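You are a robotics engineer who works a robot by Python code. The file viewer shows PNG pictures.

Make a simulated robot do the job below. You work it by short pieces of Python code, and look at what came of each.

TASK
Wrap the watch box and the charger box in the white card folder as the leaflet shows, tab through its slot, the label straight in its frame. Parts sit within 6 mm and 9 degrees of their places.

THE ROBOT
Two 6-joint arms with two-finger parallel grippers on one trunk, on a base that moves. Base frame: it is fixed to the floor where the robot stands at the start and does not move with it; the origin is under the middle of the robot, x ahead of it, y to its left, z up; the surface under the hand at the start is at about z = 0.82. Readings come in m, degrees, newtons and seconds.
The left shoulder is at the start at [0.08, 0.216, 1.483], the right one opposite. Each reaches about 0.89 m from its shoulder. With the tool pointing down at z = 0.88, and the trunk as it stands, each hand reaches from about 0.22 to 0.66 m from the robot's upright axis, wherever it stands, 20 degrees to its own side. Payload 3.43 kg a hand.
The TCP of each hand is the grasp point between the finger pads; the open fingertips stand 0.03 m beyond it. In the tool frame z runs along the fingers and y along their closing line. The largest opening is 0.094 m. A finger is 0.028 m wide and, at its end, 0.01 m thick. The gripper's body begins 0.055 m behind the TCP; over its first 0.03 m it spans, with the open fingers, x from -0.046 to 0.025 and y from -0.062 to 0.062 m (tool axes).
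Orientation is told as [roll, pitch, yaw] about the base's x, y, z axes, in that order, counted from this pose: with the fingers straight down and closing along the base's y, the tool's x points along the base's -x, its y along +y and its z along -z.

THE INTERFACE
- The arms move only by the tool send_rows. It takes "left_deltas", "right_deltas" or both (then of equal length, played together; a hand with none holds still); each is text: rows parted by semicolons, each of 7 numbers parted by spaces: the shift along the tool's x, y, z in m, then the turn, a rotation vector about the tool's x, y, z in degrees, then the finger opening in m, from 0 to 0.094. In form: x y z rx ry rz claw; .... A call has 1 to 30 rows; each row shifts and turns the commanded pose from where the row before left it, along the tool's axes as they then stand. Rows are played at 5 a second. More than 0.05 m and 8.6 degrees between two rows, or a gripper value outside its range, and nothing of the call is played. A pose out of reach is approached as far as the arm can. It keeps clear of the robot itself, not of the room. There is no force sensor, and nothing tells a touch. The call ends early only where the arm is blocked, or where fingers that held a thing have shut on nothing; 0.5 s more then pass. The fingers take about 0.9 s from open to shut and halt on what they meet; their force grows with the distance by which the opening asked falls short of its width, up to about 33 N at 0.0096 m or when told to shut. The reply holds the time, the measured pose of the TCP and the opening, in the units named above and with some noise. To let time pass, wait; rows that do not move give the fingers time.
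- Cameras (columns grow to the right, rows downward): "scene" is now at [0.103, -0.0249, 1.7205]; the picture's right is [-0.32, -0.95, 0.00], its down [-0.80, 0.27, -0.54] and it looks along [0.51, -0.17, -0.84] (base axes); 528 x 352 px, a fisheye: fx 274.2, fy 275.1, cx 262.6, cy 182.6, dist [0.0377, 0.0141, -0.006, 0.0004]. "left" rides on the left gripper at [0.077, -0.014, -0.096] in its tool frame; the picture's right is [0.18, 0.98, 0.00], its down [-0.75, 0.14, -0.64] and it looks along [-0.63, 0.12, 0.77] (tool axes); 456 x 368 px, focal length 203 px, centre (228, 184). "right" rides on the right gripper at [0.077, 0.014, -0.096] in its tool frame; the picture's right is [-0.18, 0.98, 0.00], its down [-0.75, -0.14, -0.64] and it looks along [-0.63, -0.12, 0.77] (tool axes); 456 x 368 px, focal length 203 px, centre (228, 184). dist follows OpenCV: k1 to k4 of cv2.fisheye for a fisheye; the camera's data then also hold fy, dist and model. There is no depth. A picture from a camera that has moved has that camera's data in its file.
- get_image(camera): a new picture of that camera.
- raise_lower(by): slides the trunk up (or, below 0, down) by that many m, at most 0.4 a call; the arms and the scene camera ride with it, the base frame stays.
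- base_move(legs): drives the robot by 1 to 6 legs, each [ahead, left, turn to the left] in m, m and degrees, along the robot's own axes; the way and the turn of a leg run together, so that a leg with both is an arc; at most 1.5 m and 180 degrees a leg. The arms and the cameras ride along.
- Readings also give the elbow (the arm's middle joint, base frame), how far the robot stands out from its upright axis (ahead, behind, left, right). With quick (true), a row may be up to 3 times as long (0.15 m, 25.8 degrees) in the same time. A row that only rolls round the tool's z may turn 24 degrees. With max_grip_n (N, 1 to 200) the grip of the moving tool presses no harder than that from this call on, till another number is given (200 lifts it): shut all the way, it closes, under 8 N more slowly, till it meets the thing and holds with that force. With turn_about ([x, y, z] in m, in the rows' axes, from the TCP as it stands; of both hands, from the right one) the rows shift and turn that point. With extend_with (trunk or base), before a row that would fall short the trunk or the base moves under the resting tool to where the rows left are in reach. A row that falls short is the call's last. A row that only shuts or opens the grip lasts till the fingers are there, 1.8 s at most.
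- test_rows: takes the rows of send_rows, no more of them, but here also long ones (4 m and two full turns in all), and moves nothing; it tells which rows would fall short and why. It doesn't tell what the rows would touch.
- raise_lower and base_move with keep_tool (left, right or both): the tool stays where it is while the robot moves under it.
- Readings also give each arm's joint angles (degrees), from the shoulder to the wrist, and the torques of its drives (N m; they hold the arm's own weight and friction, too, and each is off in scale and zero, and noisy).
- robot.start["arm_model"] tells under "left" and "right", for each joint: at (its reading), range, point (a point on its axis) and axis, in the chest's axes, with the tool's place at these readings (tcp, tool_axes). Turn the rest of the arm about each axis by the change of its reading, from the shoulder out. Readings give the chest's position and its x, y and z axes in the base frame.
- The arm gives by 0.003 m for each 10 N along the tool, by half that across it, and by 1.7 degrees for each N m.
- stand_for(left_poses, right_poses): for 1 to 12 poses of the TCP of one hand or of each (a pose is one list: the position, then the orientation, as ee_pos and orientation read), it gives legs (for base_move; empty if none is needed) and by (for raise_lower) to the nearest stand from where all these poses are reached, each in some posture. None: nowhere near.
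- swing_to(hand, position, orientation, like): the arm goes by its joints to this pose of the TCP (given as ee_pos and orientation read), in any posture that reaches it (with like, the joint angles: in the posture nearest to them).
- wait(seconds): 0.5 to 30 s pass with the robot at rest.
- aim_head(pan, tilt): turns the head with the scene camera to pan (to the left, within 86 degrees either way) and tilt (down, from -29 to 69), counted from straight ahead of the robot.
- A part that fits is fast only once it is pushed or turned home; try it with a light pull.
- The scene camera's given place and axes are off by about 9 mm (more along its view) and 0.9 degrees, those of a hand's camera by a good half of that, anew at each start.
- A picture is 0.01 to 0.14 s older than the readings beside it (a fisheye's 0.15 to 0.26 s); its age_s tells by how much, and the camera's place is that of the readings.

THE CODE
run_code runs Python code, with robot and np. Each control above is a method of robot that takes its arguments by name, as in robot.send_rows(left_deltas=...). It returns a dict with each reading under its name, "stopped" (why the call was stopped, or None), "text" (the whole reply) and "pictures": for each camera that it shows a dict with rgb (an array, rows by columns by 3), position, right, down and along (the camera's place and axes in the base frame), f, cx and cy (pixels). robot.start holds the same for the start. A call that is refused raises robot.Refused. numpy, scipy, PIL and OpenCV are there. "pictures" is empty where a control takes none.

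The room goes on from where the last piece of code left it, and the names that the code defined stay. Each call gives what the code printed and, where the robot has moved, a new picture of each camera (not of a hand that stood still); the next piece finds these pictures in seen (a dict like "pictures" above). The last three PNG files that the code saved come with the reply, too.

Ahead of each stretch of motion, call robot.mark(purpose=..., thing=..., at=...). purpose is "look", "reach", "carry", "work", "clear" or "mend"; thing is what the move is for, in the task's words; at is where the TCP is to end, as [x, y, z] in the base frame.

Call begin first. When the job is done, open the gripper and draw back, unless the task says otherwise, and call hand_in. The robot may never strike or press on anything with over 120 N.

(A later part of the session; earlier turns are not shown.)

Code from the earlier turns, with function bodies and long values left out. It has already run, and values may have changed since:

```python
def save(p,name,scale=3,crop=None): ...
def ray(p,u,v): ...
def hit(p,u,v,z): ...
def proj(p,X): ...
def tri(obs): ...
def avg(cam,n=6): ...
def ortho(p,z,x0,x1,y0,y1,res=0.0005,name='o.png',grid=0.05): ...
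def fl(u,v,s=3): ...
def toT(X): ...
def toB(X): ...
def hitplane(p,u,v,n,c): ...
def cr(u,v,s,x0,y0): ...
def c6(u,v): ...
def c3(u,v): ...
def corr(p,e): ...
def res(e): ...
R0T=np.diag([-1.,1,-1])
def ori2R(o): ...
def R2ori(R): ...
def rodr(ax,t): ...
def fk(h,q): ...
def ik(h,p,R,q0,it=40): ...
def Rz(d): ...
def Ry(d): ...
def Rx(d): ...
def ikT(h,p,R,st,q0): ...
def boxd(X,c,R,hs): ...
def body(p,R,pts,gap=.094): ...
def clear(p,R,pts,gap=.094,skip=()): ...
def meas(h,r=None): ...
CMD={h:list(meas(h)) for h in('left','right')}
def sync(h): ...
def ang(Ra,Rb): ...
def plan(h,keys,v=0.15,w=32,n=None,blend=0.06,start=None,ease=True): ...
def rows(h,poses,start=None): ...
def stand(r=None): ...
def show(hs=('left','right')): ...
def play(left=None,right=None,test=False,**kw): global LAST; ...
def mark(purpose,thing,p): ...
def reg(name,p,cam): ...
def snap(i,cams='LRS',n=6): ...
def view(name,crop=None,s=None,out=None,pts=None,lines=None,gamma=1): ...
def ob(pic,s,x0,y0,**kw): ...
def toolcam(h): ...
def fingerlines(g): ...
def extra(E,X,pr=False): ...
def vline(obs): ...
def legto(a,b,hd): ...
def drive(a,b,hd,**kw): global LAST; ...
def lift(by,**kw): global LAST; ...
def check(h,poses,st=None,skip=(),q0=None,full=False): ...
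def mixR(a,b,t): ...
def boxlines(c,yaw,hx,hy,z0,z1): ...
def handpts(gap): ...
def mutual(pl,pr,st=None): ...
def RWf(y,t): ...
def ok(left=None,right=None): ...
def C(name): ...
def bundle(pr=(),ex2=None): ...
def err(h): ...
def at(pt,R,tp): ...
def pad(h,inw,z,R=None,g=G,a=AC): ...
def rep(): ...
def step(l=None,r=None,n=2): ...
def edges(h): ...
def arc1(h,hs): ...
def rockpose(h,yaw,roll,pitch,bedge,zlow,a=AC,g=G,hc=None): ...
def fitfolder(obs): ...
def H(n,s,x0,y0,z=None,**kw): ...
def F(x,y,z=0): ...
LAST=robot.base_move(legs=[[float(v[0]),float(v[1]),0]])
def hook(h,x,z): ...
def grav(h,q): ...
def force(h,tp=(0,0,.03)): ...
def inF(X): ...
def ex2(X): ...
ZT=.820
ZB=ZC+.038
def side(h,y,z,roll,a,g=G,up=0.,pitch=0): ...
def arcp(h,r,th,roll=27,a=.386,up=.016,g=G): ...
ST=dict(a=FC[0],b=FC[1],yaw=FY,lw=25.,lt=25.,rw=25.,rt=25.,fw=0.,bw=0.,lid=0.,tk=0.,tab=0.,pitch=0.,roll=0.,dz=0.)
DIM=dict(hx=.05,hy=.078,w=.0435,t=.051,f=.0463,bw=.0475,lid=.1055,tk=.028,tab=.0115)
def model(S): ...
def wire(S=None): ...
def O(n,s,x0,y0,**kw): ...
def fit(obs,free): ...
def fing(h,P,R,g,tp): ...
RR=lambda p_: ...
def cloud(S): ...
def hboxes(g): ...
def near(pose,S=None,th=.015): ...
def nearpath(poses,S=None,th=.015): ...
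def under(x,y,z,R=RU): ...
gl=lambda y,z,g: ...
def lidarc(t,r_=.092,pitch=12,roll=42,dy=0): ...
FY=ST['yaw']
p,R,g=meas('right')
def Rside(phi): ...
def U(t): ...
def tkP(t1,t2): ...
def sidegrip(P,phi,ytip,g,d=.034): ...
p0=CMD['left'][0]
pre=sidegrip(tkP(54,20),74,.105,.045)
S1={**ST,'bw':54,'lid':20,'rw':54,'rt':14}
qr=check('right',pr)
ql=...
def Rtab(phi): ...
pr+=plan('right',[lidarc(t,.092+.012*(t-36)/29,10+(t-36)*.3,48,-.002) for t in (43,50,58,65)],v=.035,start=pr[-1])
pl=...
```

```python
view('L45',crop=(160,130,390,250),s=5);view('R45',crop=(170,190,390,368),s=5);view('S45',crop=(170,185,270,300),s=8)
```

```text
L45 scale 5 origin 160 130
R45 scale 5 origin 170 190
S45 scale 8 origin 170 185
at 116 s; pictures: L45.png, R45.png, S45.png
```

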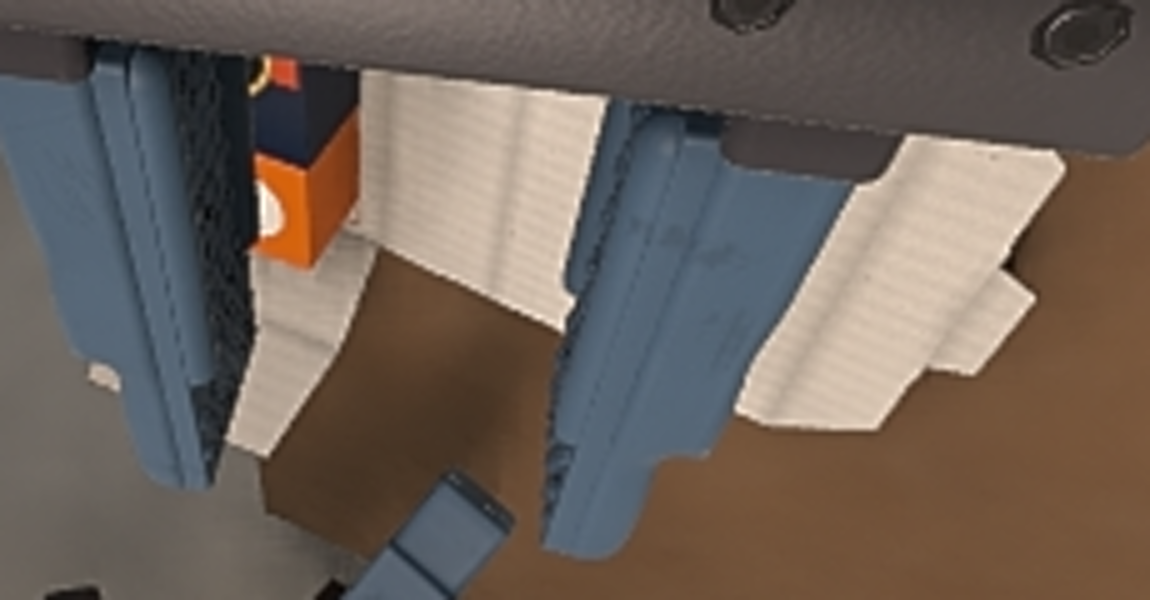

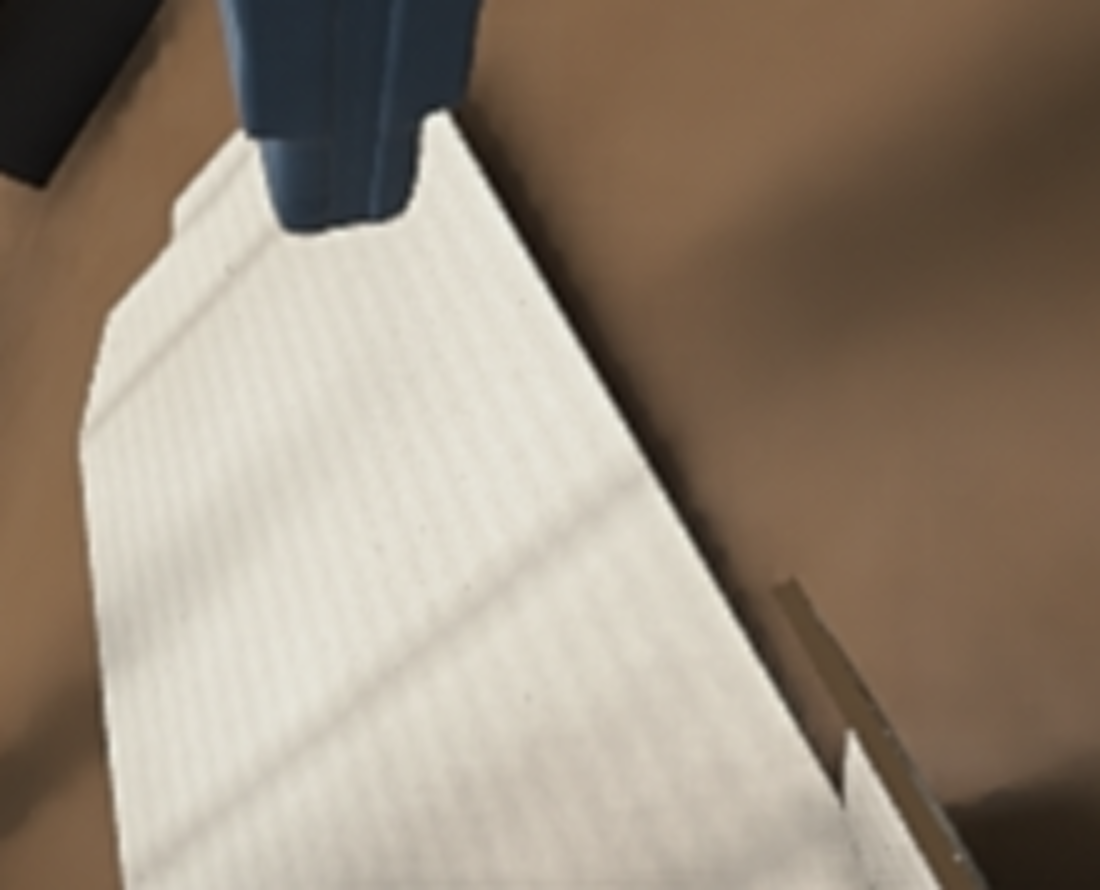

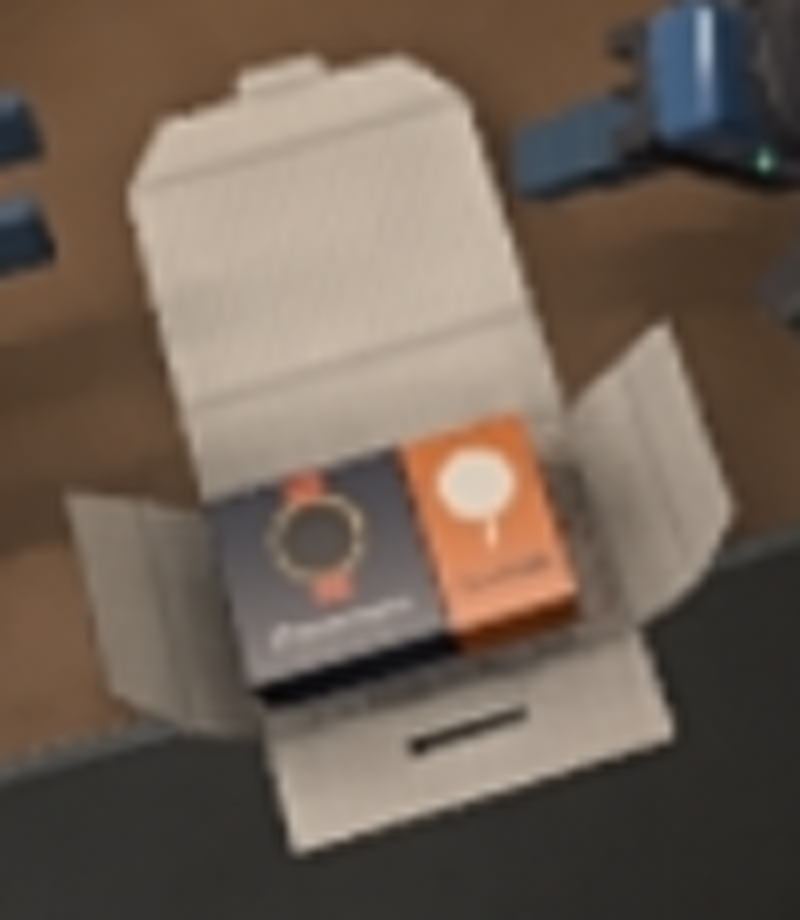

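```python
ST.update(bw=10,lid=2)
obs=O('L45',5,160,130,bBR=(380,247),bwR=(490,297),lidR=(762,424),tkR=(880,430),tabR=(974,376),tabL=(1036,297),tkL=(1067,168),rwB=(338,350),rtB=(270,457))+O('R45',5,170,190,lidL=(80,440),tkL=(107,318),lidR=(447,108),bwR=(650,472),bBR=(843,808),bwL=(124,885),rwB=(851,729))+O('S45',8,170,185,lidL=(128,194),lidR=(468,95),fL=(292,857),fR=(678,737),ltB=(66,492),ltF=(114,692),rtB=(668,319),rtF=(736,508))
fit(obs,'a b yaw lw lt rw rt fw bw lid tk tab')
view('L45',s=2,lines=wire());view('R45',s=2,lines=wire());view('S45',crop=(170,185,270,300),s=8,lines=wire())
P=model(ST);print({k:P[k].round(4) for k in('lidR','tkR','tabR','bwR')})
```

```text
{'a': 0.4292, 'b': -0.4795, 'yaw': -0.4, 'lw': 54.8, 'lt': 19.2, 'rw': 57.4, 'rt': 6.7, 'fw': -3.8, 'bw': 8.8, 'lid': -4.5, 'tk': 9.3, 'tab': -6.5}
{'L45bBR': 1.5, 'L45bwR': 0.8, 'L45lidR': 1.8, 'L45tkR': 1.0, 'L45tabR': 0.3, 'L45tabL': 0.2, 'L45tkL': 0.9, 'L45rwB': 1.5, 'L45rtB': 0.8, 'R45lidL': 1.6, 'R45tkL': 1.0, 'R45lidR': 8.1, 'R45bwR': 0.3, 'R45bBR': 4.5, 'R45bwL': 1.5, 'R45rwB': 8.1, 'S45lidL': 0.3, 'S45lidR': 0.8, 'S45fL': 0.4, 'S45fR': 0.8, 'S45ltB': 0.3, 'S45ltF': 0.3, 'S45rtB': 0.2, 'S45rtF': 0.3}
L45 scale 2 origin 0 0
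R45 scale 2 origin 0 0
S45 scale 8 origin 170 185
{'lidR': array([ 0.6308, -0.5588,  0.8362]), 'tkR': array([ 0.6582, -0.5373,  0.8427]), 'tabR': array([ 0.6699, -0.4981,  0.8442]), 'bwR': array([ 0.5256, -0.5581,  0.8283])}
at 116 s; pictures: L45.png, R45.png, S45.png
```

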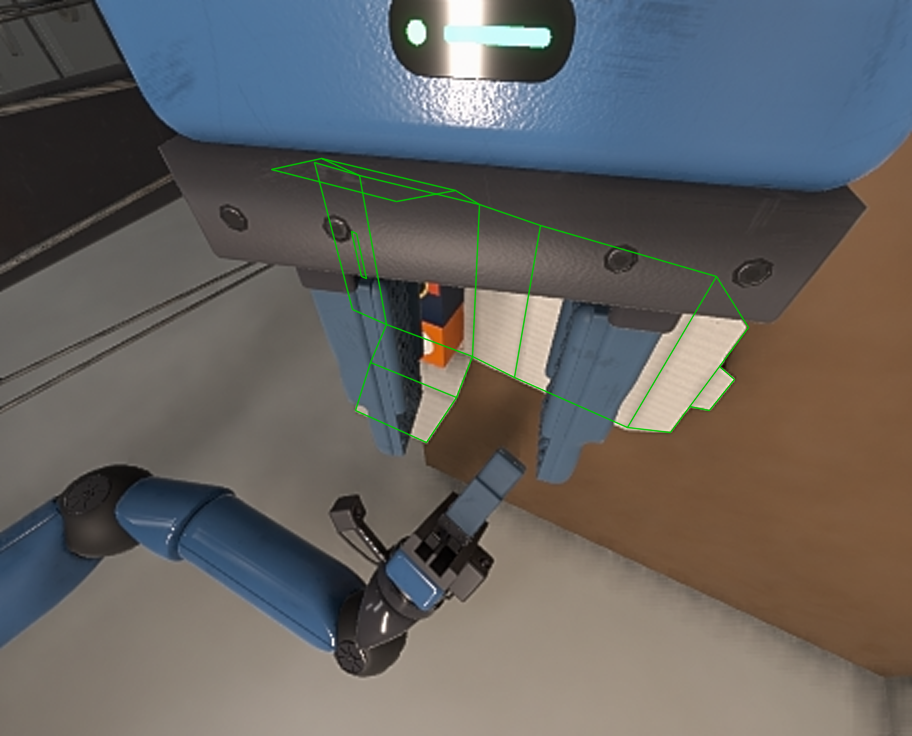

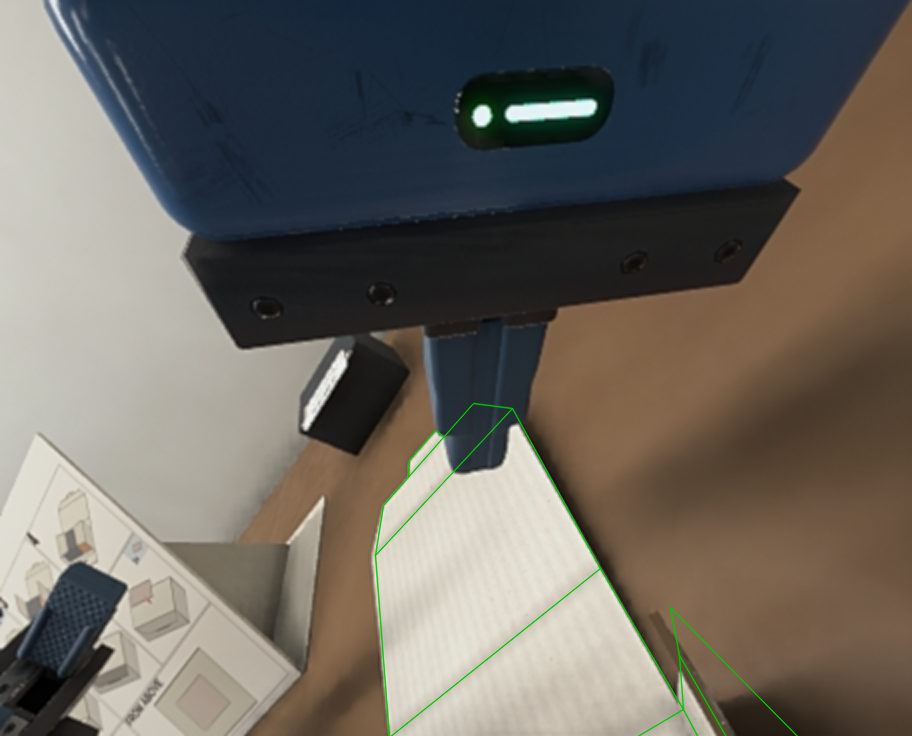

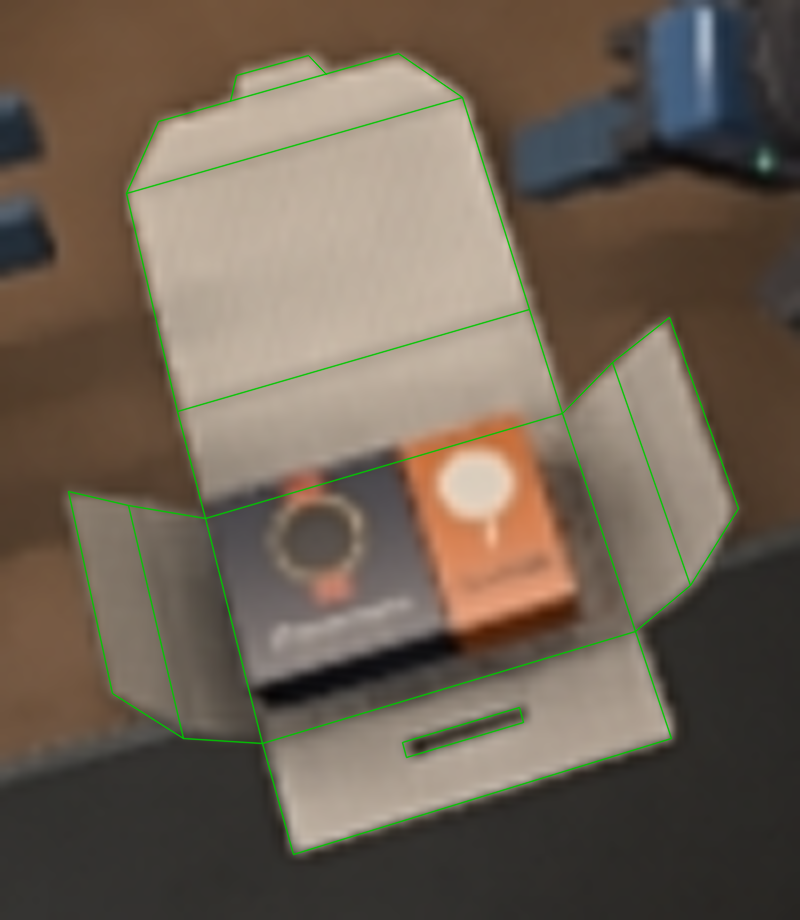

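```python
FC=np.array([.4415,-.4931]);FY=-.7
for k,X in H('L44',4,0,120,z=ZB,wFL=(173,436),wBL=(418,235),wBR=(682,275),wFR=(527,497),cFL=(524,504),cFR=(762,553))+H('L44',4,0,120,cFRb=(771,657),frFR=(831,666),bFR=(848,732),bFL=(190,585),wFLb=(245,543),cFLb=(560,616)): print(k,inF(X).round(4))
FC=np.array([.465,-.4795]);FY=-.4
def Rr(phi,al=0,psi=0): return Rz(FY)@Ry(-phi)@Rz(-psi)@Rx(-al)@Ry(90)@Rx(90)@Rz(-90)@R0T
print(Rr(0).round(2))
def rgrip(P,phi,ytip,g,d=.034,al=0,psi=0):
    q=np.array(P)+d*U(phi);R=Rr(phi,al,psi);return (at(F(q[0],ytip,q[2]),R,[0,0,.03]),R,g)
for st in [stand(),(0.07,-.486,.14,1.443),(0.017,-.486,.14,1.39),(0.06,-.486,.14,1.40)]:
    print(st);qr=LAST['right_joint angles'];prev=CMD['right']
    for ps in [(F(.1,-.13,.1),Rr(90,30),.02),rgrip(tkP(9,-4)+[0,0,.008],5,-.065,.02,-.012,28,25),rgrip(tkP(25,10),38,-.05,.02,.01,15,20),rgrip(tkP(48,26),78,-.04,.0),rgrip(tkP(48,36),150,-.04,.0),rgrip(tkP(45,40),223,-.04,.0),rgrip(tkP(58,78),205,-.04,.0)]:
        qr=check('right',plan('right',[ps],start=prev),q0=qr,st=st);prev=ps
print(LAST['stands out'])
```

```text
wFL [-0.0383  0.0729  0.038 ]
wBL [0.0413 0.074  0.038 ]
wBR [ 0.0414 -0.0072  0.038 ]
wFR [-0.037  -0.0073  0.038 ]
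cFL [-0.0387 -0.0077  0.038 ]
cFR [-0.0395 -0.0577  0.038 ]
cFRb [-0.0392 -0.0576  0.    ]
frFR [-0.0385 -0.0711  0.    ]
bFR [-0.0512 -0.078   0.    ]
bFL [-0.0498  0.0768  0.    ]
wFLb [-0.0378  0.074   0.    ]
cFLb [-0.0397 -0.0081  0.    ]
[[ 1.    0.    0.01]
 [-0.01 -0.    1.  ]
 [ 0.   -1.   -0.  ]]
(np.float64(0.017376801607306966), np.float64(-0.48596426490627914), np.float64(0.14176110012637244), np.float64(1.4430999999999998))
right end q [ 13.  11.   0.  53.  98. -75.  63.] margin 34.2 ikerr 0.0001 dq 4 {'table': 0.055, 'rwall': 0.026}
right end q [  4.  29.   0.  29.  78. -58. 153.] margin 19.4 ikerr 0.0001 dq 7 {'table': 0.007, 'rwall': 0.035}
right end q [  5.  27.   0.  30. 102. -73. 109.] margin 10.5 ikerr 0.0184 dq 17 {'table': 0.011, 'rwall': 0.077}
right end q [   6.  284.    0.   -5.   95.  -95. -218.] margin -160.4 ikerr 1.2832 dq 268 {'table': 0.028, 'rwall': 0.061}
right end q [    7.  4677.     0.    -5.    83.   -98. -4693.] margin -4552.7 ikerr 1.3035 dq 369 {'table': -0.007, 'rwall': 0.046}
right end q [    7.  8328.     0.    -5.    84.   -94. -8380.] margin -8211.4 ikerr 1.3218 dq 353 {'table': 0.029, 'rwall': 0.042}
right end q [     9.   9986.      0.     -5.     97.   -100. -10071.] margin -9898.8 ikerr 1.247 dq 359 {'table': 0.029, 'rwall': 0.065}
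(0.07, -0.486, 0.14, 1.443)
right end q [ 16.   1.   0.  65.  96. -76.  66.] margin 31.9 ikerr 0.0001 dq 8 {'table': 0.055, 'rwall': 0.026}
right end q [  5.  15.   0.  53.  72. -60. 163.] margin 9.2 ikerr 0.0001 dq 7 {'table': 0.007, 'rwall': 0.035}
right end q [  6.  21.   0.  35. 101. -74. 109.] margin 12.5 ikerr 0.0 dq 8 {'table': 0.011, 'rwall': 0.077}
right end q [  7.  16.   0.  60.  88. -97.  88.] margin 18.5 ikerr 0.0001 dq 3 {'table': 0.028, 'rwall': 0.064}
right end q [  8.   7.   0.  70.  88. -97.  17.] margin 17.5 ikerr 0.0 dq 6 {'rwall': 0.065}
right end q [  8.  11.   0.  56.  87. -97. -66.] margin 17.5 ikerr 0.0001 dq 7 {'table': 0.029, 'rwall': 0.065}
right end q [ 11.  -4.   0.  71.  86. -99. -48.] margin 15.6 ikerr 0.0 dq 5 {'table': 0.029, 'rwall': 0.065}
(0.017, -0.486, 0.14, 1.39)
right end q [ 13.   6.   0.  70.  94. -73.  75.] margin 30.4 ikerr 0.0001 dq 9 {'table': 0.055, 'rwall': 0.026}
right end q [  4.  21.   0.  54.  68. -62. 171.] margin 1.0 ikerr 0.0001 dq 7 {'table': 0.007, 'rwall': 0.035}
right end q [  5.  25.   0.  40.  99. -72. 118.] margin 4.1 ikerr 0.0 dq 8 {'table': 0.011, 'rwall': 0.077}
right end q [  7.  23.   0.  59.  89. -96.  94.] margin 19.1 ikerr 0.0001 dq 3 {'table': 0.028, 'rwall': 0.064}
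right end q [  7.  13.   0.  71.  89. -97.  24.] margin 18.3 ikerr 0.0001 dq 6 {'rwall': 0.065}
right end q [  7.  17.   0.  58.  88. -96. -58.] margin 18.3 ikerr 0.0 dq 7 {'table': 0.029, 'rwall': 0.065}
right end q [  9.   0.   0.  77.  88. -98. -38.] margin 16.6 ikerr 0.0 dq 6 {'table': 0.029, 'rwall': 0.065}
(0.06, -0.486, 0.14, 1.4)
right end q [ 15.  -1.   0.  76.  94. -75.  75.] margin 29.4 ikerr 0.0001 dq 15 {'table': 0.055, 'rwall': 0.026}
right end q [  5.  13.   0.  64.  67. -64. 173.] margin -0.7 ikerr 0.0001 dq 7 {'table': 0.007, 'rwall': 0.035}
right end q [  6.  16.   0.  52.  97. -72. 122.] margin 2.4 ikerr 0.0 dq 8 {'table': 0.011, 'rwall': 0.077}
right end q [  7.  15.   0.  69.  89. -97.  96.] margin 18.4 ikerr 0.0001 dq 3 {'table': 0.028, 'rwall': 0.064}
right end q [  8.   6.   0.  78.  89. -97.  25.] margin 17.5 ikerr 0.0 dq 6 {'rwall': 0.065}
right end q [  8.   9.   0.  67.  88. -97. -57.] margin 17.5 ikerr 0.0 dq 7 {'table': 0.029, 'rwall': 0.065}
right end q [  10.   -6.    0.   82.   87. -100.  -40.] margin 15.4 ikerr 0.0 dq 5 {'table': 0.029, 'rwall': 0.065}
[0.599, 0.38, 0.37, 0.36]
at 116 s; pictures: none, as the robot has not moved
```

```python
fit(O('L45',5,160,130,rwB=(338,350),rtB=(270,457))+O('R45',5,170,190,rwB=(851,729),rtB=(785,581))+O('S45',8,170,185,rtB=(668,319),rtF=(736,508)),'rw rt')
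FC=np.array([ST['a'],ST['b']]);FY=ST['yaw'];P=model(ST);e=inF(P['rtB']);print(e.round(4))
ab=ST['rw']+ST['rt'];uu=np.array([0,-np.cos(np.radians(ab)),np.sin(np.radians(ab))])
RP=Rz(FY)@Rx(90-ab)@Ry(-10)@R0T
rp=lambda x,d,g:(at(F(*(np.array([x,e[1],e[2]])+d*uu)),RP,[0,0,.03]),RP,g)
pr=plan('right',[rp(.085,.010,.032),rp(.05,.004,.032),rp(.010,-.018,.032)],v=.06)
RW=Rz(FY)@Rx(-10)@Rz(90)@R0T
hov=(F(.002,.047,.115),RW,.094)
pl=plan('left',[(F(.04,.09,.165),mixR(CMD['left'][1],RW,.55),.08),hov],v=.1,w=34)
check('left',pl);check('right',pr);mutual(pl,pr);nearpath(pl,None,.03);nearpath(pr,None,.03);ok(pl,pr)
low=(F(.002,.021,.043),RW,.083);mutual([low],pr[-1:]);print(near(low))
```

```text
{'rw': 57.5, 'rt': 9.8}
{'L45rwB': 1.5, 'L45rtB': 1.3, 'R45rwB': 8.1, 'R45rtB': 1.2, 'S45rtB': 0.8, 'S45rtF': 0.6}
[ 0.0413 -0.121   0.0837]
left end q [ -21.    1.    0.  106.   10. -103.  113.] margin 9.3 ikerr 0.0 dq 9 {'leaflet': 0.07, 'gusset': 0.051}
right end q [ -3.  -9.   0. 109.  22. -88.   8.] margin 22.2 ikerr 0.0 dq 6 {'table': 0.057}
between arms 0.067 at 13 of 14
near 14 {}
near 13 {'tip+/rt': (16, 7), 'tip-/rt': (16, 7), 'fin+/rt': (16, 11), 'fin-/rt': (16, 11)}
every row is in reach
between arms 0.031 at 0 of 1
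{'tip+/fw': 11, 'tip-/bw': 10, 'tip+/boxes': -1, 'fin+/boxes': -1, 'tip-/boxes': 3, 'fin-/boxes': 4}
at 116 s; pictures: scene
```

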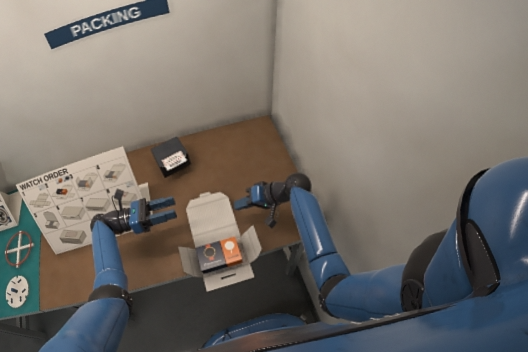

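```python
mark('mend','white card folder',pr[-1][0]);play(pl,pr);snap(46)
view('L46',s=2,lines=wire());view('R46',s=2,lines=wire())
```

```text
left T [ 0.4319 -0.4328  0.9371] [-0.1  9.9 89.4] gap 0.0937 err mm [ 0.4 -0.3  1.1] deg 0.3 q [-21.2, 1.1, 0.0, 105.9, 9.6, -103.2, 113.0] tau [1.14, 10.17, 0.76, 6.41, 0.38, 0.02, -0.08]
right T [ 0.4315 -0.6068  0.9153] [23.2 -9.1 -4.5] gap 0.031 err mm [-1.7 -1.8 -0.1] deg 0.3 q [-2.8, -9.2, 0.0, 109.7, 21.9, -88.4, 7.3] tau [-0.66, 6.4, -0.02, 7.11, 0.44, 0.32, -0.05]
stand [ 0.017 -0.486  0.142  1.443] t 119.1 stopped None
L46 scale 2 origin 0 0
R46 scale 2 origin 0 0
at 119 s; pictures: scene, right, left, L46.png, R46.png
```

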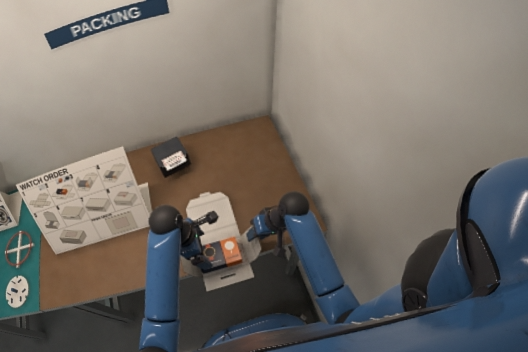

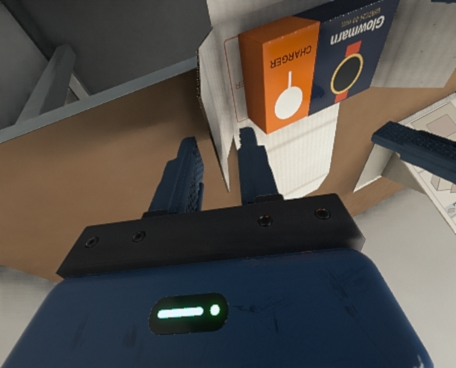

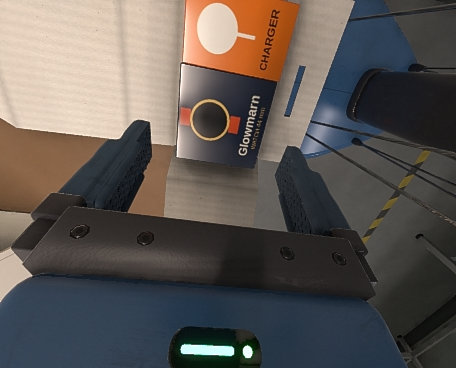

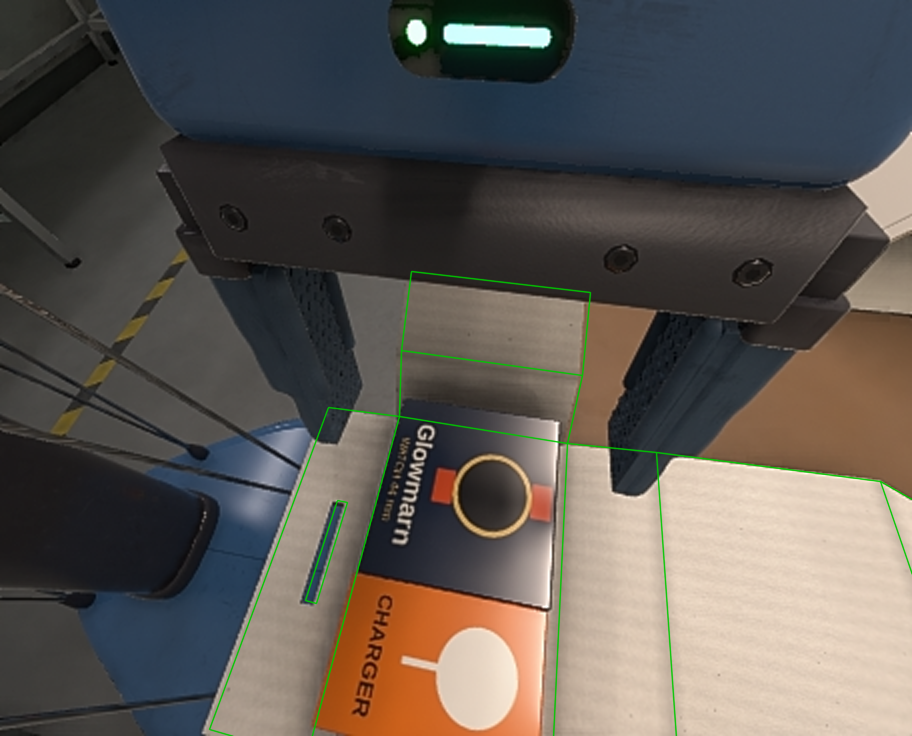

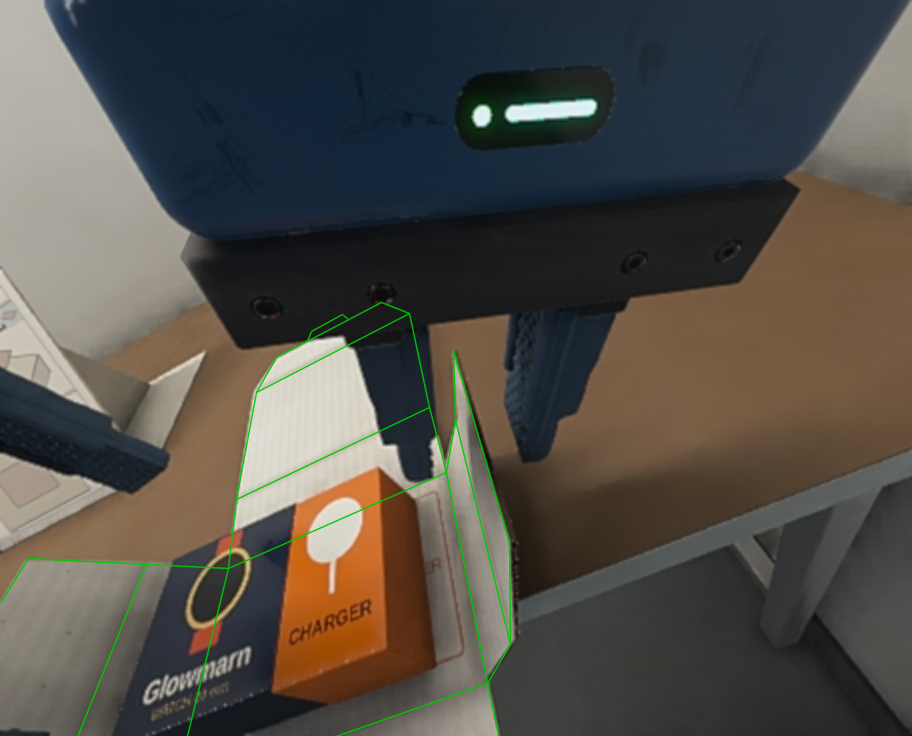

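```python
p,R,g=CMD['right']
mark('mend','white card folder',p+[.042,0,0])
play(right=[(p,R,0.)],max_grip_n=200)
st=stand();drive(st[0]+.042,st[1],st[2]);print(LAST['stopped'])
snap(47);ST['a']+=stand()[0]-st[0];ST['b']+=stand()[1]-st[1]
view('L47',crop=(90,120,456,368),s=3,lines=wire());view('R47',crop=(0,150,300,368),s=4,lines=wire())
```

```text
right T [ 0.4315 -0.6069  0.9151] [23.3 -9.3 -4.4] gap 0.0006 err mm [-1.6 -1.9 -0.3] deg 0.3 q [-2.8, -9.2, 0.0, 109.7, 21.9, -88.3, 7.1] tau [-0.59, 6.3, 0.06, 7.26, 0.53, 0.4, -0.08]
stand [ 0.017 -0.486  0.142  1.443] t 120.1 stopped None
left T [ 0.4773 -0.4345  0.9358] [ 0.  10.  89.4] gap 0.0937 err mm [0. 0. 0.] deg 0.0 q [-21.1, 1.0, 0.0, 106.0, 9.7, -103.2, 113.0] tau [0.68, 9.78, 1.0, 6.87, 0.37, -0.02, -0.04]
right T [ 0.4785 -0.6077  0.9142] [23.2 -9.2 -4.1] gap 0.0006 err mm [0. 0. 0.] deg 0.0 q [-2.8, -9.1, 0.0, 109.6, 21.9, -88.5, 6.9] tau [-0.87, 6.95, 0.02, 7.1, 0.49, 0.33, 0.0]
stand [ 0.064 -0.486  0.142  1.443] t 121.8 stopped None
[0.477, 0.382, 0.369, 0.361]
None
L47 scale 3 origin 90 120
R47 scale 4 origin 0 150
at 122 s; pictures: scene, right, left, L47.png, R47.png
```

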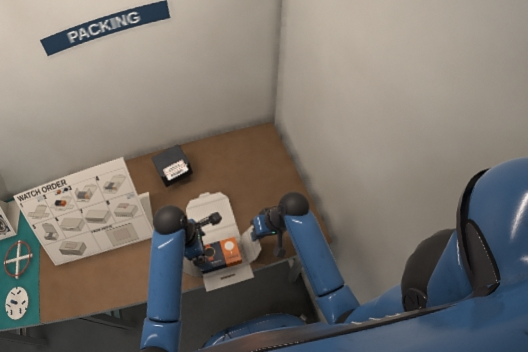

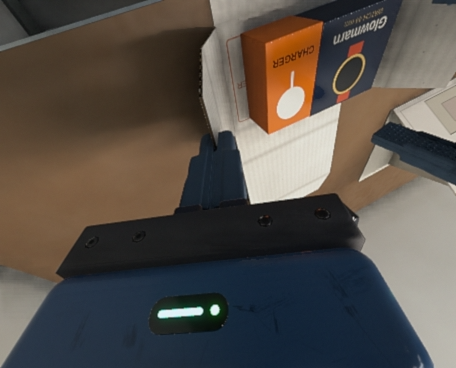

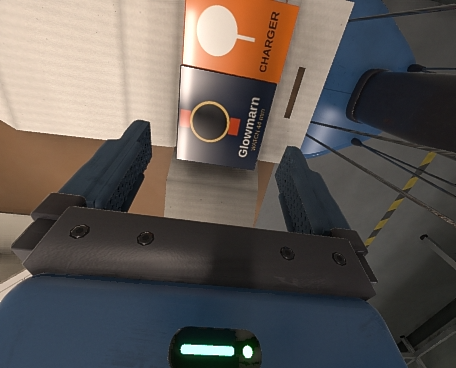

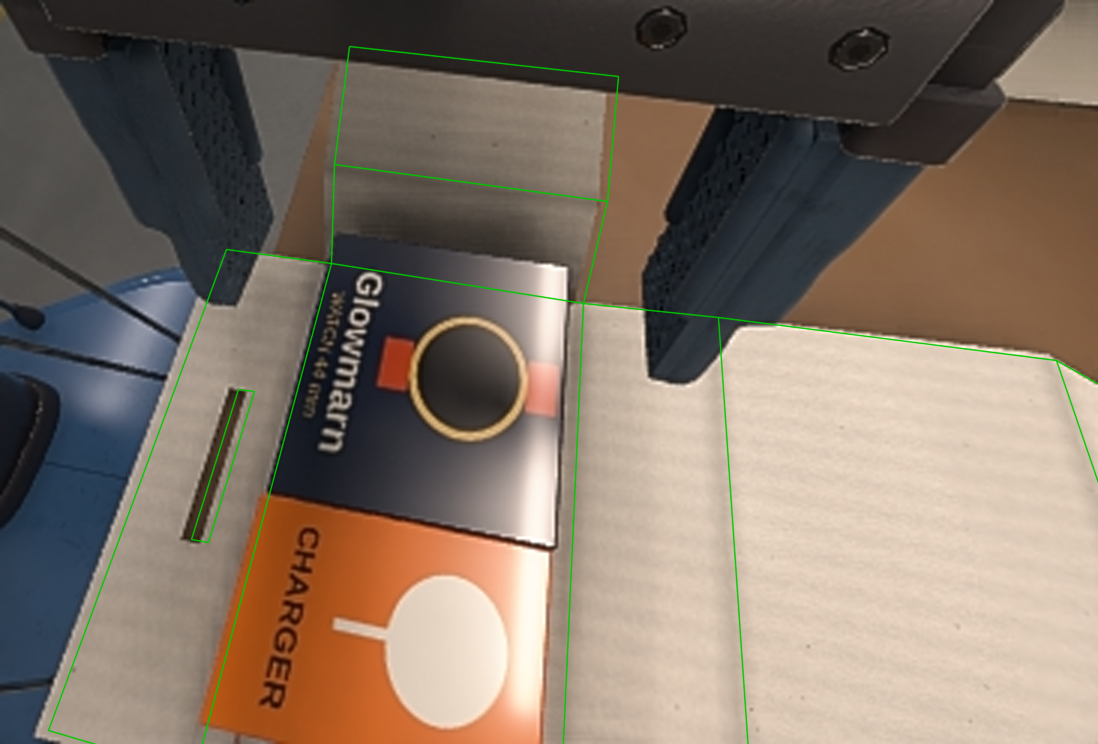

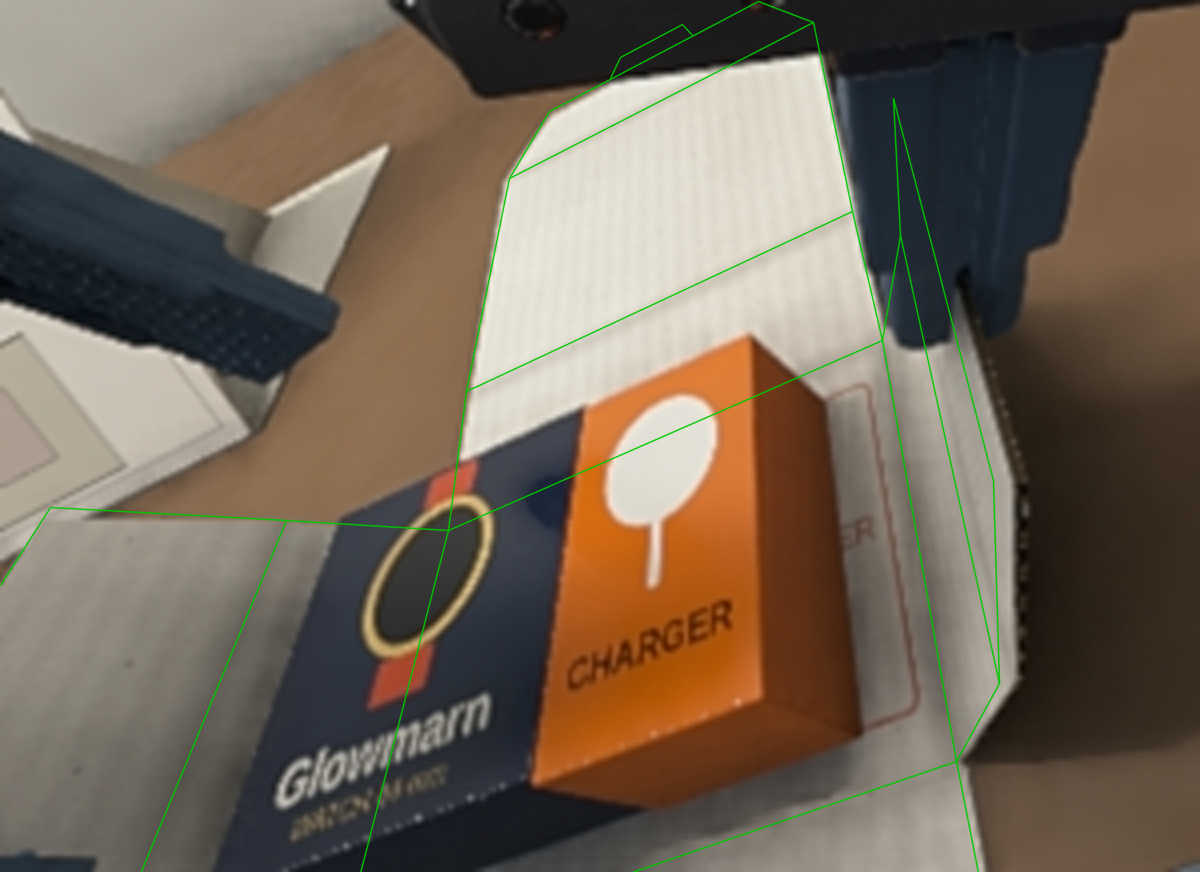

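```python
obs=O('L47',3,90,120,sl1=(228,387),sl2=(181,540),sl3=(201,544),sl4=(246,389),bFL=(324,262),bBL=(578,302),lidL=(1054,354),fR=(36,737),bwL=(714,316))+O('R47',4,0,150,bFR=(965,764),lidL=(505,180),tkL=(549,112),bwL=(468,388),bwR=(860,212))
fit(obs,'a b yaw fw bw lid tk');FC=np.array([ST['a'],ST['b']]);FY=ST['yaw']
for k,X in H('L47',3,90,120,z=ZB,wFL=(335,233),wBL=(568,267),wBR=(556,547),wFR=(268,493),cFL=(260,494),cBL=(551,550),cFR=(200,721))+H('R47',4,0,150,z=ZB,cBR=(751,333),cFR=(762,697),cFL=(531,784),cBL=(586,408),wBL=(338,515))+H('R47',4,0,150,cFRb=(863,734),cBRb=(826,402),frBR=(868,383),frFR=(920,712)): print(k,inF(X).round(4))
print(inF(meas('left')[0]))
```

```text
{'a': 0.4749, 'b': -0.4798, 'yaw': -0.1, 'fw': 1.5, 'bw': 8.2, 'lid': -2.5, 'tk': 2.8}
{'L47sl1': 1.3, 'L47sl2': 0.7, 'L47sl3': 0.3, 'L47sl4': 1.2, 'L47bFL': 1.1, 'L47bBL': 0.3, 'L47lidL': 0.8, 'L47fR': 0.6, 'L47bwL': 0.7, 'R47bFR': 1.3, 'R47lidL': 0.3, 'R47tkL': 0.5, 'R47bwL': 2.2, 'R47bwR': 1.9}
wFL [-0.0399  0.0747  0.038 ]
wBL [0.0395 0.0748 0.038 ]
wBR [ 0.0404 -0.0062  0.038 ]
wFR [-0.0391 -0.0071  0.038 ]
cFL [-0.0412 -0.0077  0.038 ]
cBL [ 0.0391 -0.0071  0.038 ]
cFR [-0.0408 -0.0571  0.038 ]
cBR [ 0.0407 -0.0574  0.038 ]
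cFR [-0.0389 -0.0572  0.038 ]
cFL [-0.0389 -0.0068  0.038 ]
cBL [ 0.0408 -0.0072  0.038 ]
wBL [0.0429 0.0767 0.038 ]
cFRb [-0.0391 -0.0579  0.    ]
cBRb [ 0.0395 -0.0578  0.    ]
frBR [ 0.0398 -0.0712  0.    ]
frFR [-0.0389 -0.0713  0.    ]
[0.0024 0.0452 0.1148]
at 122 s; pictures: none, as the robot has not moved
```

```python
RW=Rz(FY+.3)@Rx(-10)@Rz(90)@R0T
g0=F(.0002,.038,.041)
mark('mend','watch box',g0)
pl=plan('left',[(g0,RW,.094)],v=.08);play(pl)
e=err('left');print(e)
play([(g0,RW,.07)],max_grip_n=15)
m0=meas('left')[0]
mark('mend','charger box',g0+[0,-.0133,.002])
play(plan('left',[(g0+[0,0,.002],None,None),(g0+[0,-.0133,.002],None,None)],n=6))
print((meas('left')[0]-m0).round(4))
snap(48,'LR');view('R48',crop=(0,150,300,368),s=4,lines=wire());view('L48',s=2)
```

```text
left T [ 0.4742 -0.4414  0.8627] [ 0.1 10.1 90. ] gap 0.0937 err mm [-1.   0.4  0.7] deg 0.3 q [-22.5, 0.4, 0.0, 93.5, 9.4, -90.1, 112.6] tau [0.53, 9.11, 0.87, 6.82, 0.4, 0.18, -0.06]
stand [ 0.062 -0.486  0.147  1.443] t 123.4 stopped None
[-0.001   0.0004  0.0007]
left T [ 0.4724 -0.4428  0.8633] [ 0.1 10.2 90.4] gap 0.0831 err mm [-2.8 -1.1  1.3] deg 0.3 q [-22.5, 0.2, 0.0, 93.8, 9.3, -90.1, 113.1] tau [0.38, 8.92, 1.05, 6.5, 0.25, 0.33, -0.02]
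stand [ 0.062 -0.486  0.147  1.443] t 124.7 stopped None
left T [ 0.4744 -0.4554  0.8668] [ 0.1 10.1 90.4] gap 0.0832 err mm [-0.7 -0.3  2.8] deg 0.2 q [-24.4, 1.2, 0.0, 92.9, 9.1, -90.0, 115.0] tau [0.16, 10.75, 0.83, 6.8, 0.41, 0.2, -0.09]
stand [ 0.062 -0.486  0.147  1.443] t 126.2 stopped None
[ 0.002  -0.0125  0.0035]
R48 scale 4 origin 0 150
L48 scale 2 origin 0 0
at 126 s; pictures: scene, left, R48.png, L48.png
```

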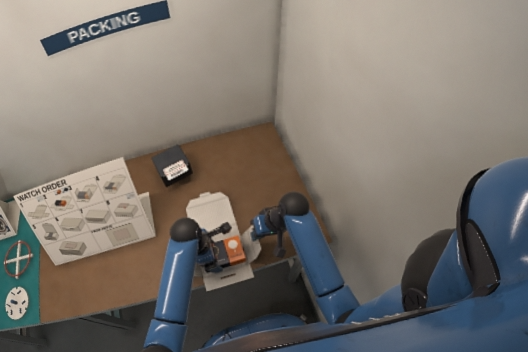

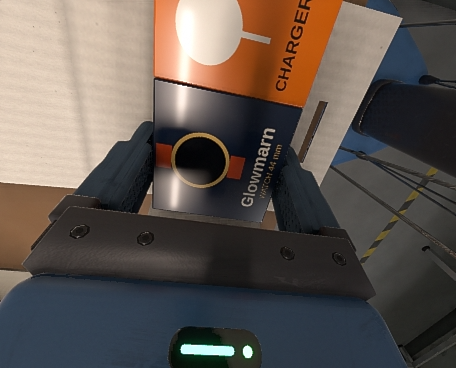

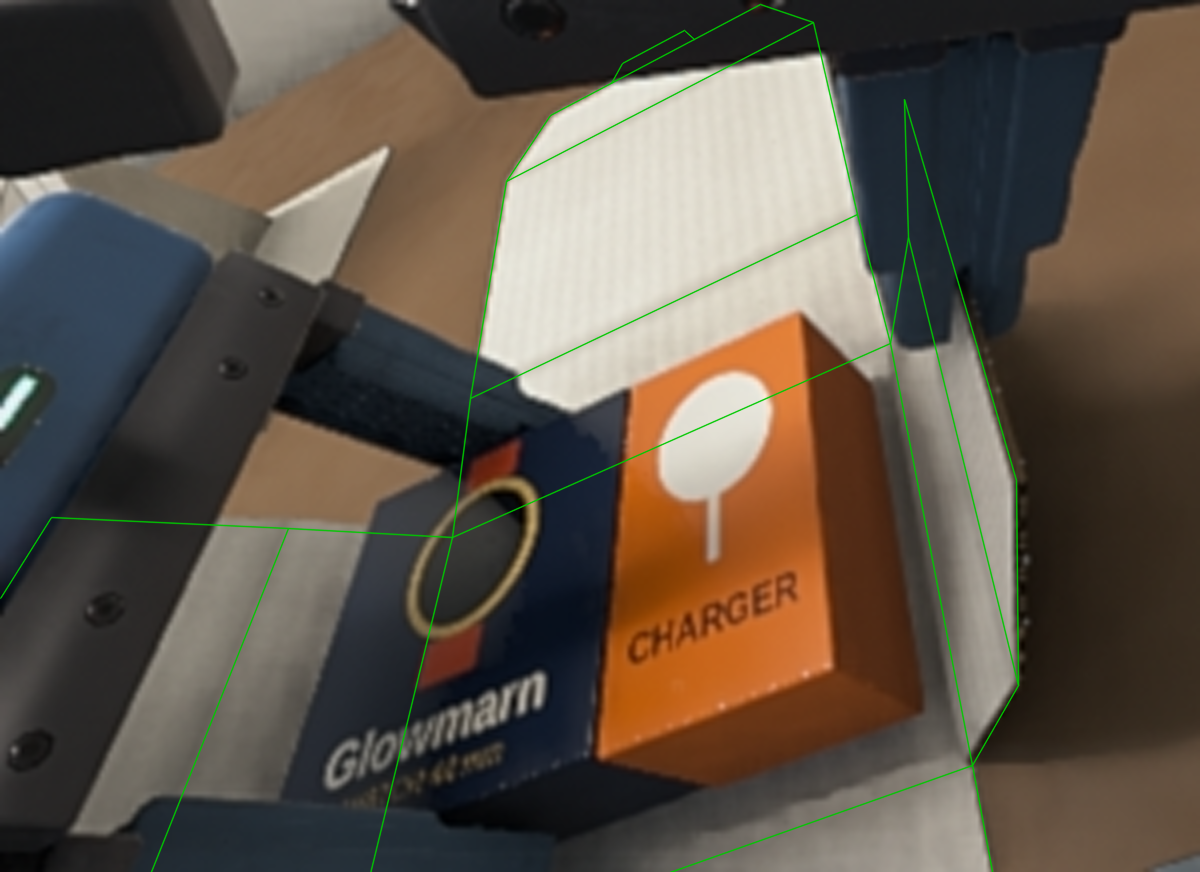

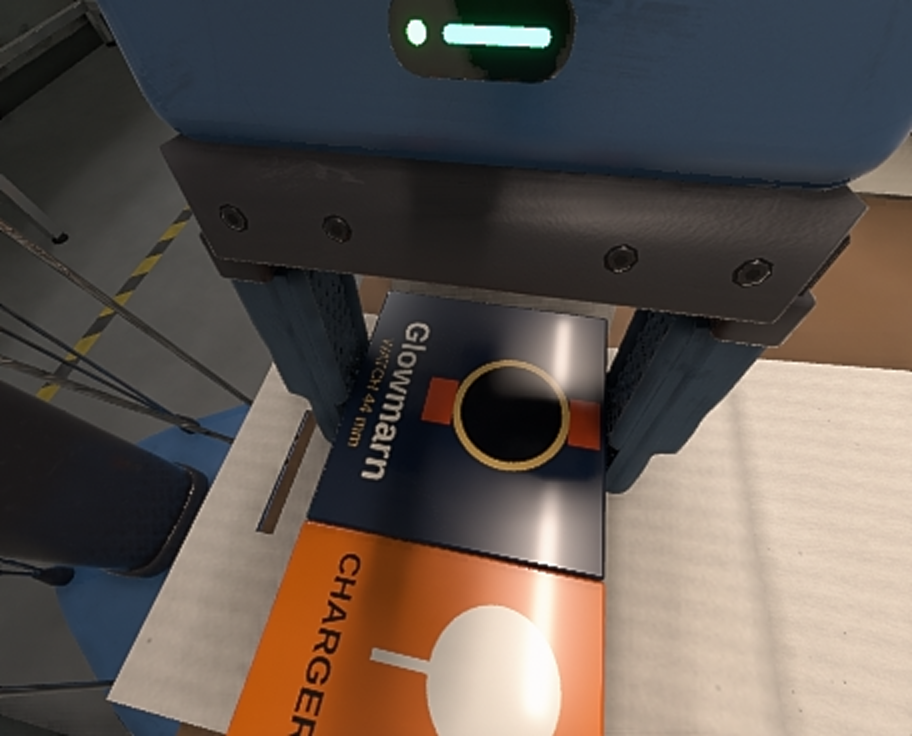

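```python
def onlid(t1,t2,d,al,psi,g,eng,off=0.):
    phi=t1+t2;q=tkP(t1,t2)+d*U(phi)-off*U(phi+90);R=Rr(phi,al,psi)
    return (at(F(q[0],-.078,q[2]),R,[0,g/2,.03-eng]),R,g)
def lowz(ps): return (handpts(ps[2])[:,:3]@ps[1].T+ps[0])[:,2]-handpts(ps[2])[:,3]
RI=Rr(6,31,20)
def ins(y,z,x=.188,g=.028):
    p=at(F(x,y,0),RI,[0,g/2,.03]);p[2]+=ZT+z-lowz((p,RI,g))[:24].min();return (p,RI,g)
print('lowest',lowz(ins(-.09,.003)).min()-ZT, lowz(ins(-.09,.003))[28:].min()-ZT,inF(ins(-.09,.003)[0]+RI@[0,.014,.03]))
p,R,g=CMD['right']
pl=plan('left',[(g0+[0,-.0055,.002],None,None),(g0+[0,-.0055,-.0022],None,None)],n=5)
pr=[(p,R,0.)]*3+[(p,R,.028)]*3
pr+=plan('right',[(p-R[:,2]*.022+[.02,0,0],R,.028),(F(.11,-.115,.105),Rr(165,50,0)*1 if 0 else Rz(FY)@Rx(38)@Ry(-10)@Rz(-35)@R0T,.028),(F(.15,-.11,.085),Rz(FY)@Rx(48)@Ry(-14)@Rz(-100)@R0T,.028),ins(-.092,.03),ins(-.090,.006)],v=.1,w=42,start=pr[-1])
check('right',pr,full=True);mutual(pl,pr);nearpath(pr[7:],None,.02);ok(pl,pr)
```

```text
lowest 0.0030000000000000027 0.021650036334951994 [ 0.188  -0.09    0.0103]
[ 0.478 -0.608  0.914] [ -3.  -9.   0. 109.  22. -88.   7.] 0.0 {}
[ 0.478 -0.608  0.914] [ -3.  -9.   0. 109.  22. -88.   7.] 0.0 {}
[ 0.478 -0.608  0.914] [ -3.  -9.   0. 109.  22. -88.   7.] 0.0 {}
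[ 0.478 -0.608  0.914] [ -3.  -9.   0. 109.  22. -88.   7.] 0.0 {}
[ 0.478 -0.608  0.914] [ -3.  -9.   0. 109.  22. -88.   7.] 0.0 {}
[ 0.478 -0.608  0.914] [ -3.  -9.   0. 109.  22. -88.   7.] 0.0 {}
[ 0.483 -0.61   0.92 ] [ -2.  -8.   0. 109.  22. -90.   7.] 0.0001 {}
[ 0.495 -0.612  0.928] [ -1.  -6.   0. 108.  23. -91.   9.] 0.0 {}
[ 0.512 -0.611  0.931] [ -0.  -3.   0. 106.  25. -92.  13.] 0.0 {}
[ 0.529 -0.608  0.931] [  1.  -0.   0. 102.  28. -92.  19.] 0.0 {}
[ 0.548 -0.604  0.929] [  2.   3.   0.  97.  32. -90.  25.] 0.0 {}
[ 0.565 -0.6    0.928] [  2.   5.   0.  93.  35. -89.  31.] 0.0 {}
[ 0.579 -0.597  0.926] [  3.   7.   0.  89.  37. -87.  37.] 0.0 {}
[ 0.588 -0.595  0.924] [  3.   9.   0.  86.  39. -86.  44.] 0.0 {}
[ 0.594 -0.594  0.921] [  3.  10.   0.  84.  41. -85.  51.] 0.0 {}
[ 0.599 -0.593  0.919] [  4.  11.   0.  81.  42. -84.  57.] 0.0 {}
[ 0.604 -0.593  0.916] [  4.  11.   0.  80.  44. -83.  64.] 0.0 {}
[ 0.609 -0.592  0.914] [  4.  12.   0.  78.  45. -82.  71.] 0.0 {}
[ 0.614 -0.591  0.911] [  5.  12.   0.  76.  47. -80.  78.] 0.0 {}
[ 0.619 -0.591  0.909] [  5.  13.   0.  74.  48. -79.  85.] 0.0 {}
[ 0.623 -0.59   0.907] [  5.  14.   0.  72.  49. -78.  92.] 0.0 {}
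[ 0.626 -0.59   0.905] [  5.  14.   0.  71.  51. -77.  99.] 0.0 {}
[ 0.629 -0.59   0.903] [  6.  15.   0.  69.  52. -76. 105.] 0.0 {'table': 0.049}
[ 0.632 -0.59   0.901] [  6.  16.   0.  67.  54. -76. 112.] 0.0 {'table': 0.046}
[ 0.635 -0.59   0.899] [  6.  16.   0.  65.  55. -75. 118.] 0.0 {'table': 0.042}
[ 0.637 -0.59   0.897] [  6.  17.   0.  63.  57. -75. 125.] 0.0 {'table': 0.04}
[ 0.64  -0.59   0.895] [  7.  17.   0.  61.  58. -74. 132.] 0.0 {'table': 0.037}
[ 0.643 -0.59   0.893] [  7.  18.   0.  59.  60. -73. 138.] 0.0 {'table': 0.035}
[ 0.645 -0.59   0.891] [  7.  18.   0.  58.  61. -72. 145.] 0.0 {'table': 0.033}
[ 0.648 -0.59   0.889] [  7.  18.   0.  57.  63. -71. 152.] 0.0 {'table': 0.032}
[ 0.651 -0.589  0.886] [  7.  19.   0.  55.  64. -69. 158.] 0.0 {'table': 0.029}
[ 0.653 -0.589  0.879] [  7.  19.   0.  53.  65. -68. 162.] 0.0 {'table': 0.024}
[ 0.654 -0.588  0.869] [  7.  20.   0.  49.  67. -66. 162.] 0.0 {'table': 0.014}
[ 0.654 -0.587  0.861] [  7.  21.   0.  46.  68. -65. 160.] 0.0 {'table': 0.006}
right end q [  7.  21.   0.  46.  68. -65. 160.] margin 10.2 ikerr 0.0001 dq 7 {'table': 0.006, 'rwall': 0.065}
between arms 0.038 at 0 of 34
near 27 {'tip+/rt': (12, 0), 'fin+/rt': (19, 0), 'tip-/rt': (3, 2), 'fin-/rt': (14, 2), 'tip+/lid': (8, 26), 'tip+/tk': (16, 26)}
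every row is in reach
at 126 s; pictures: scene
```

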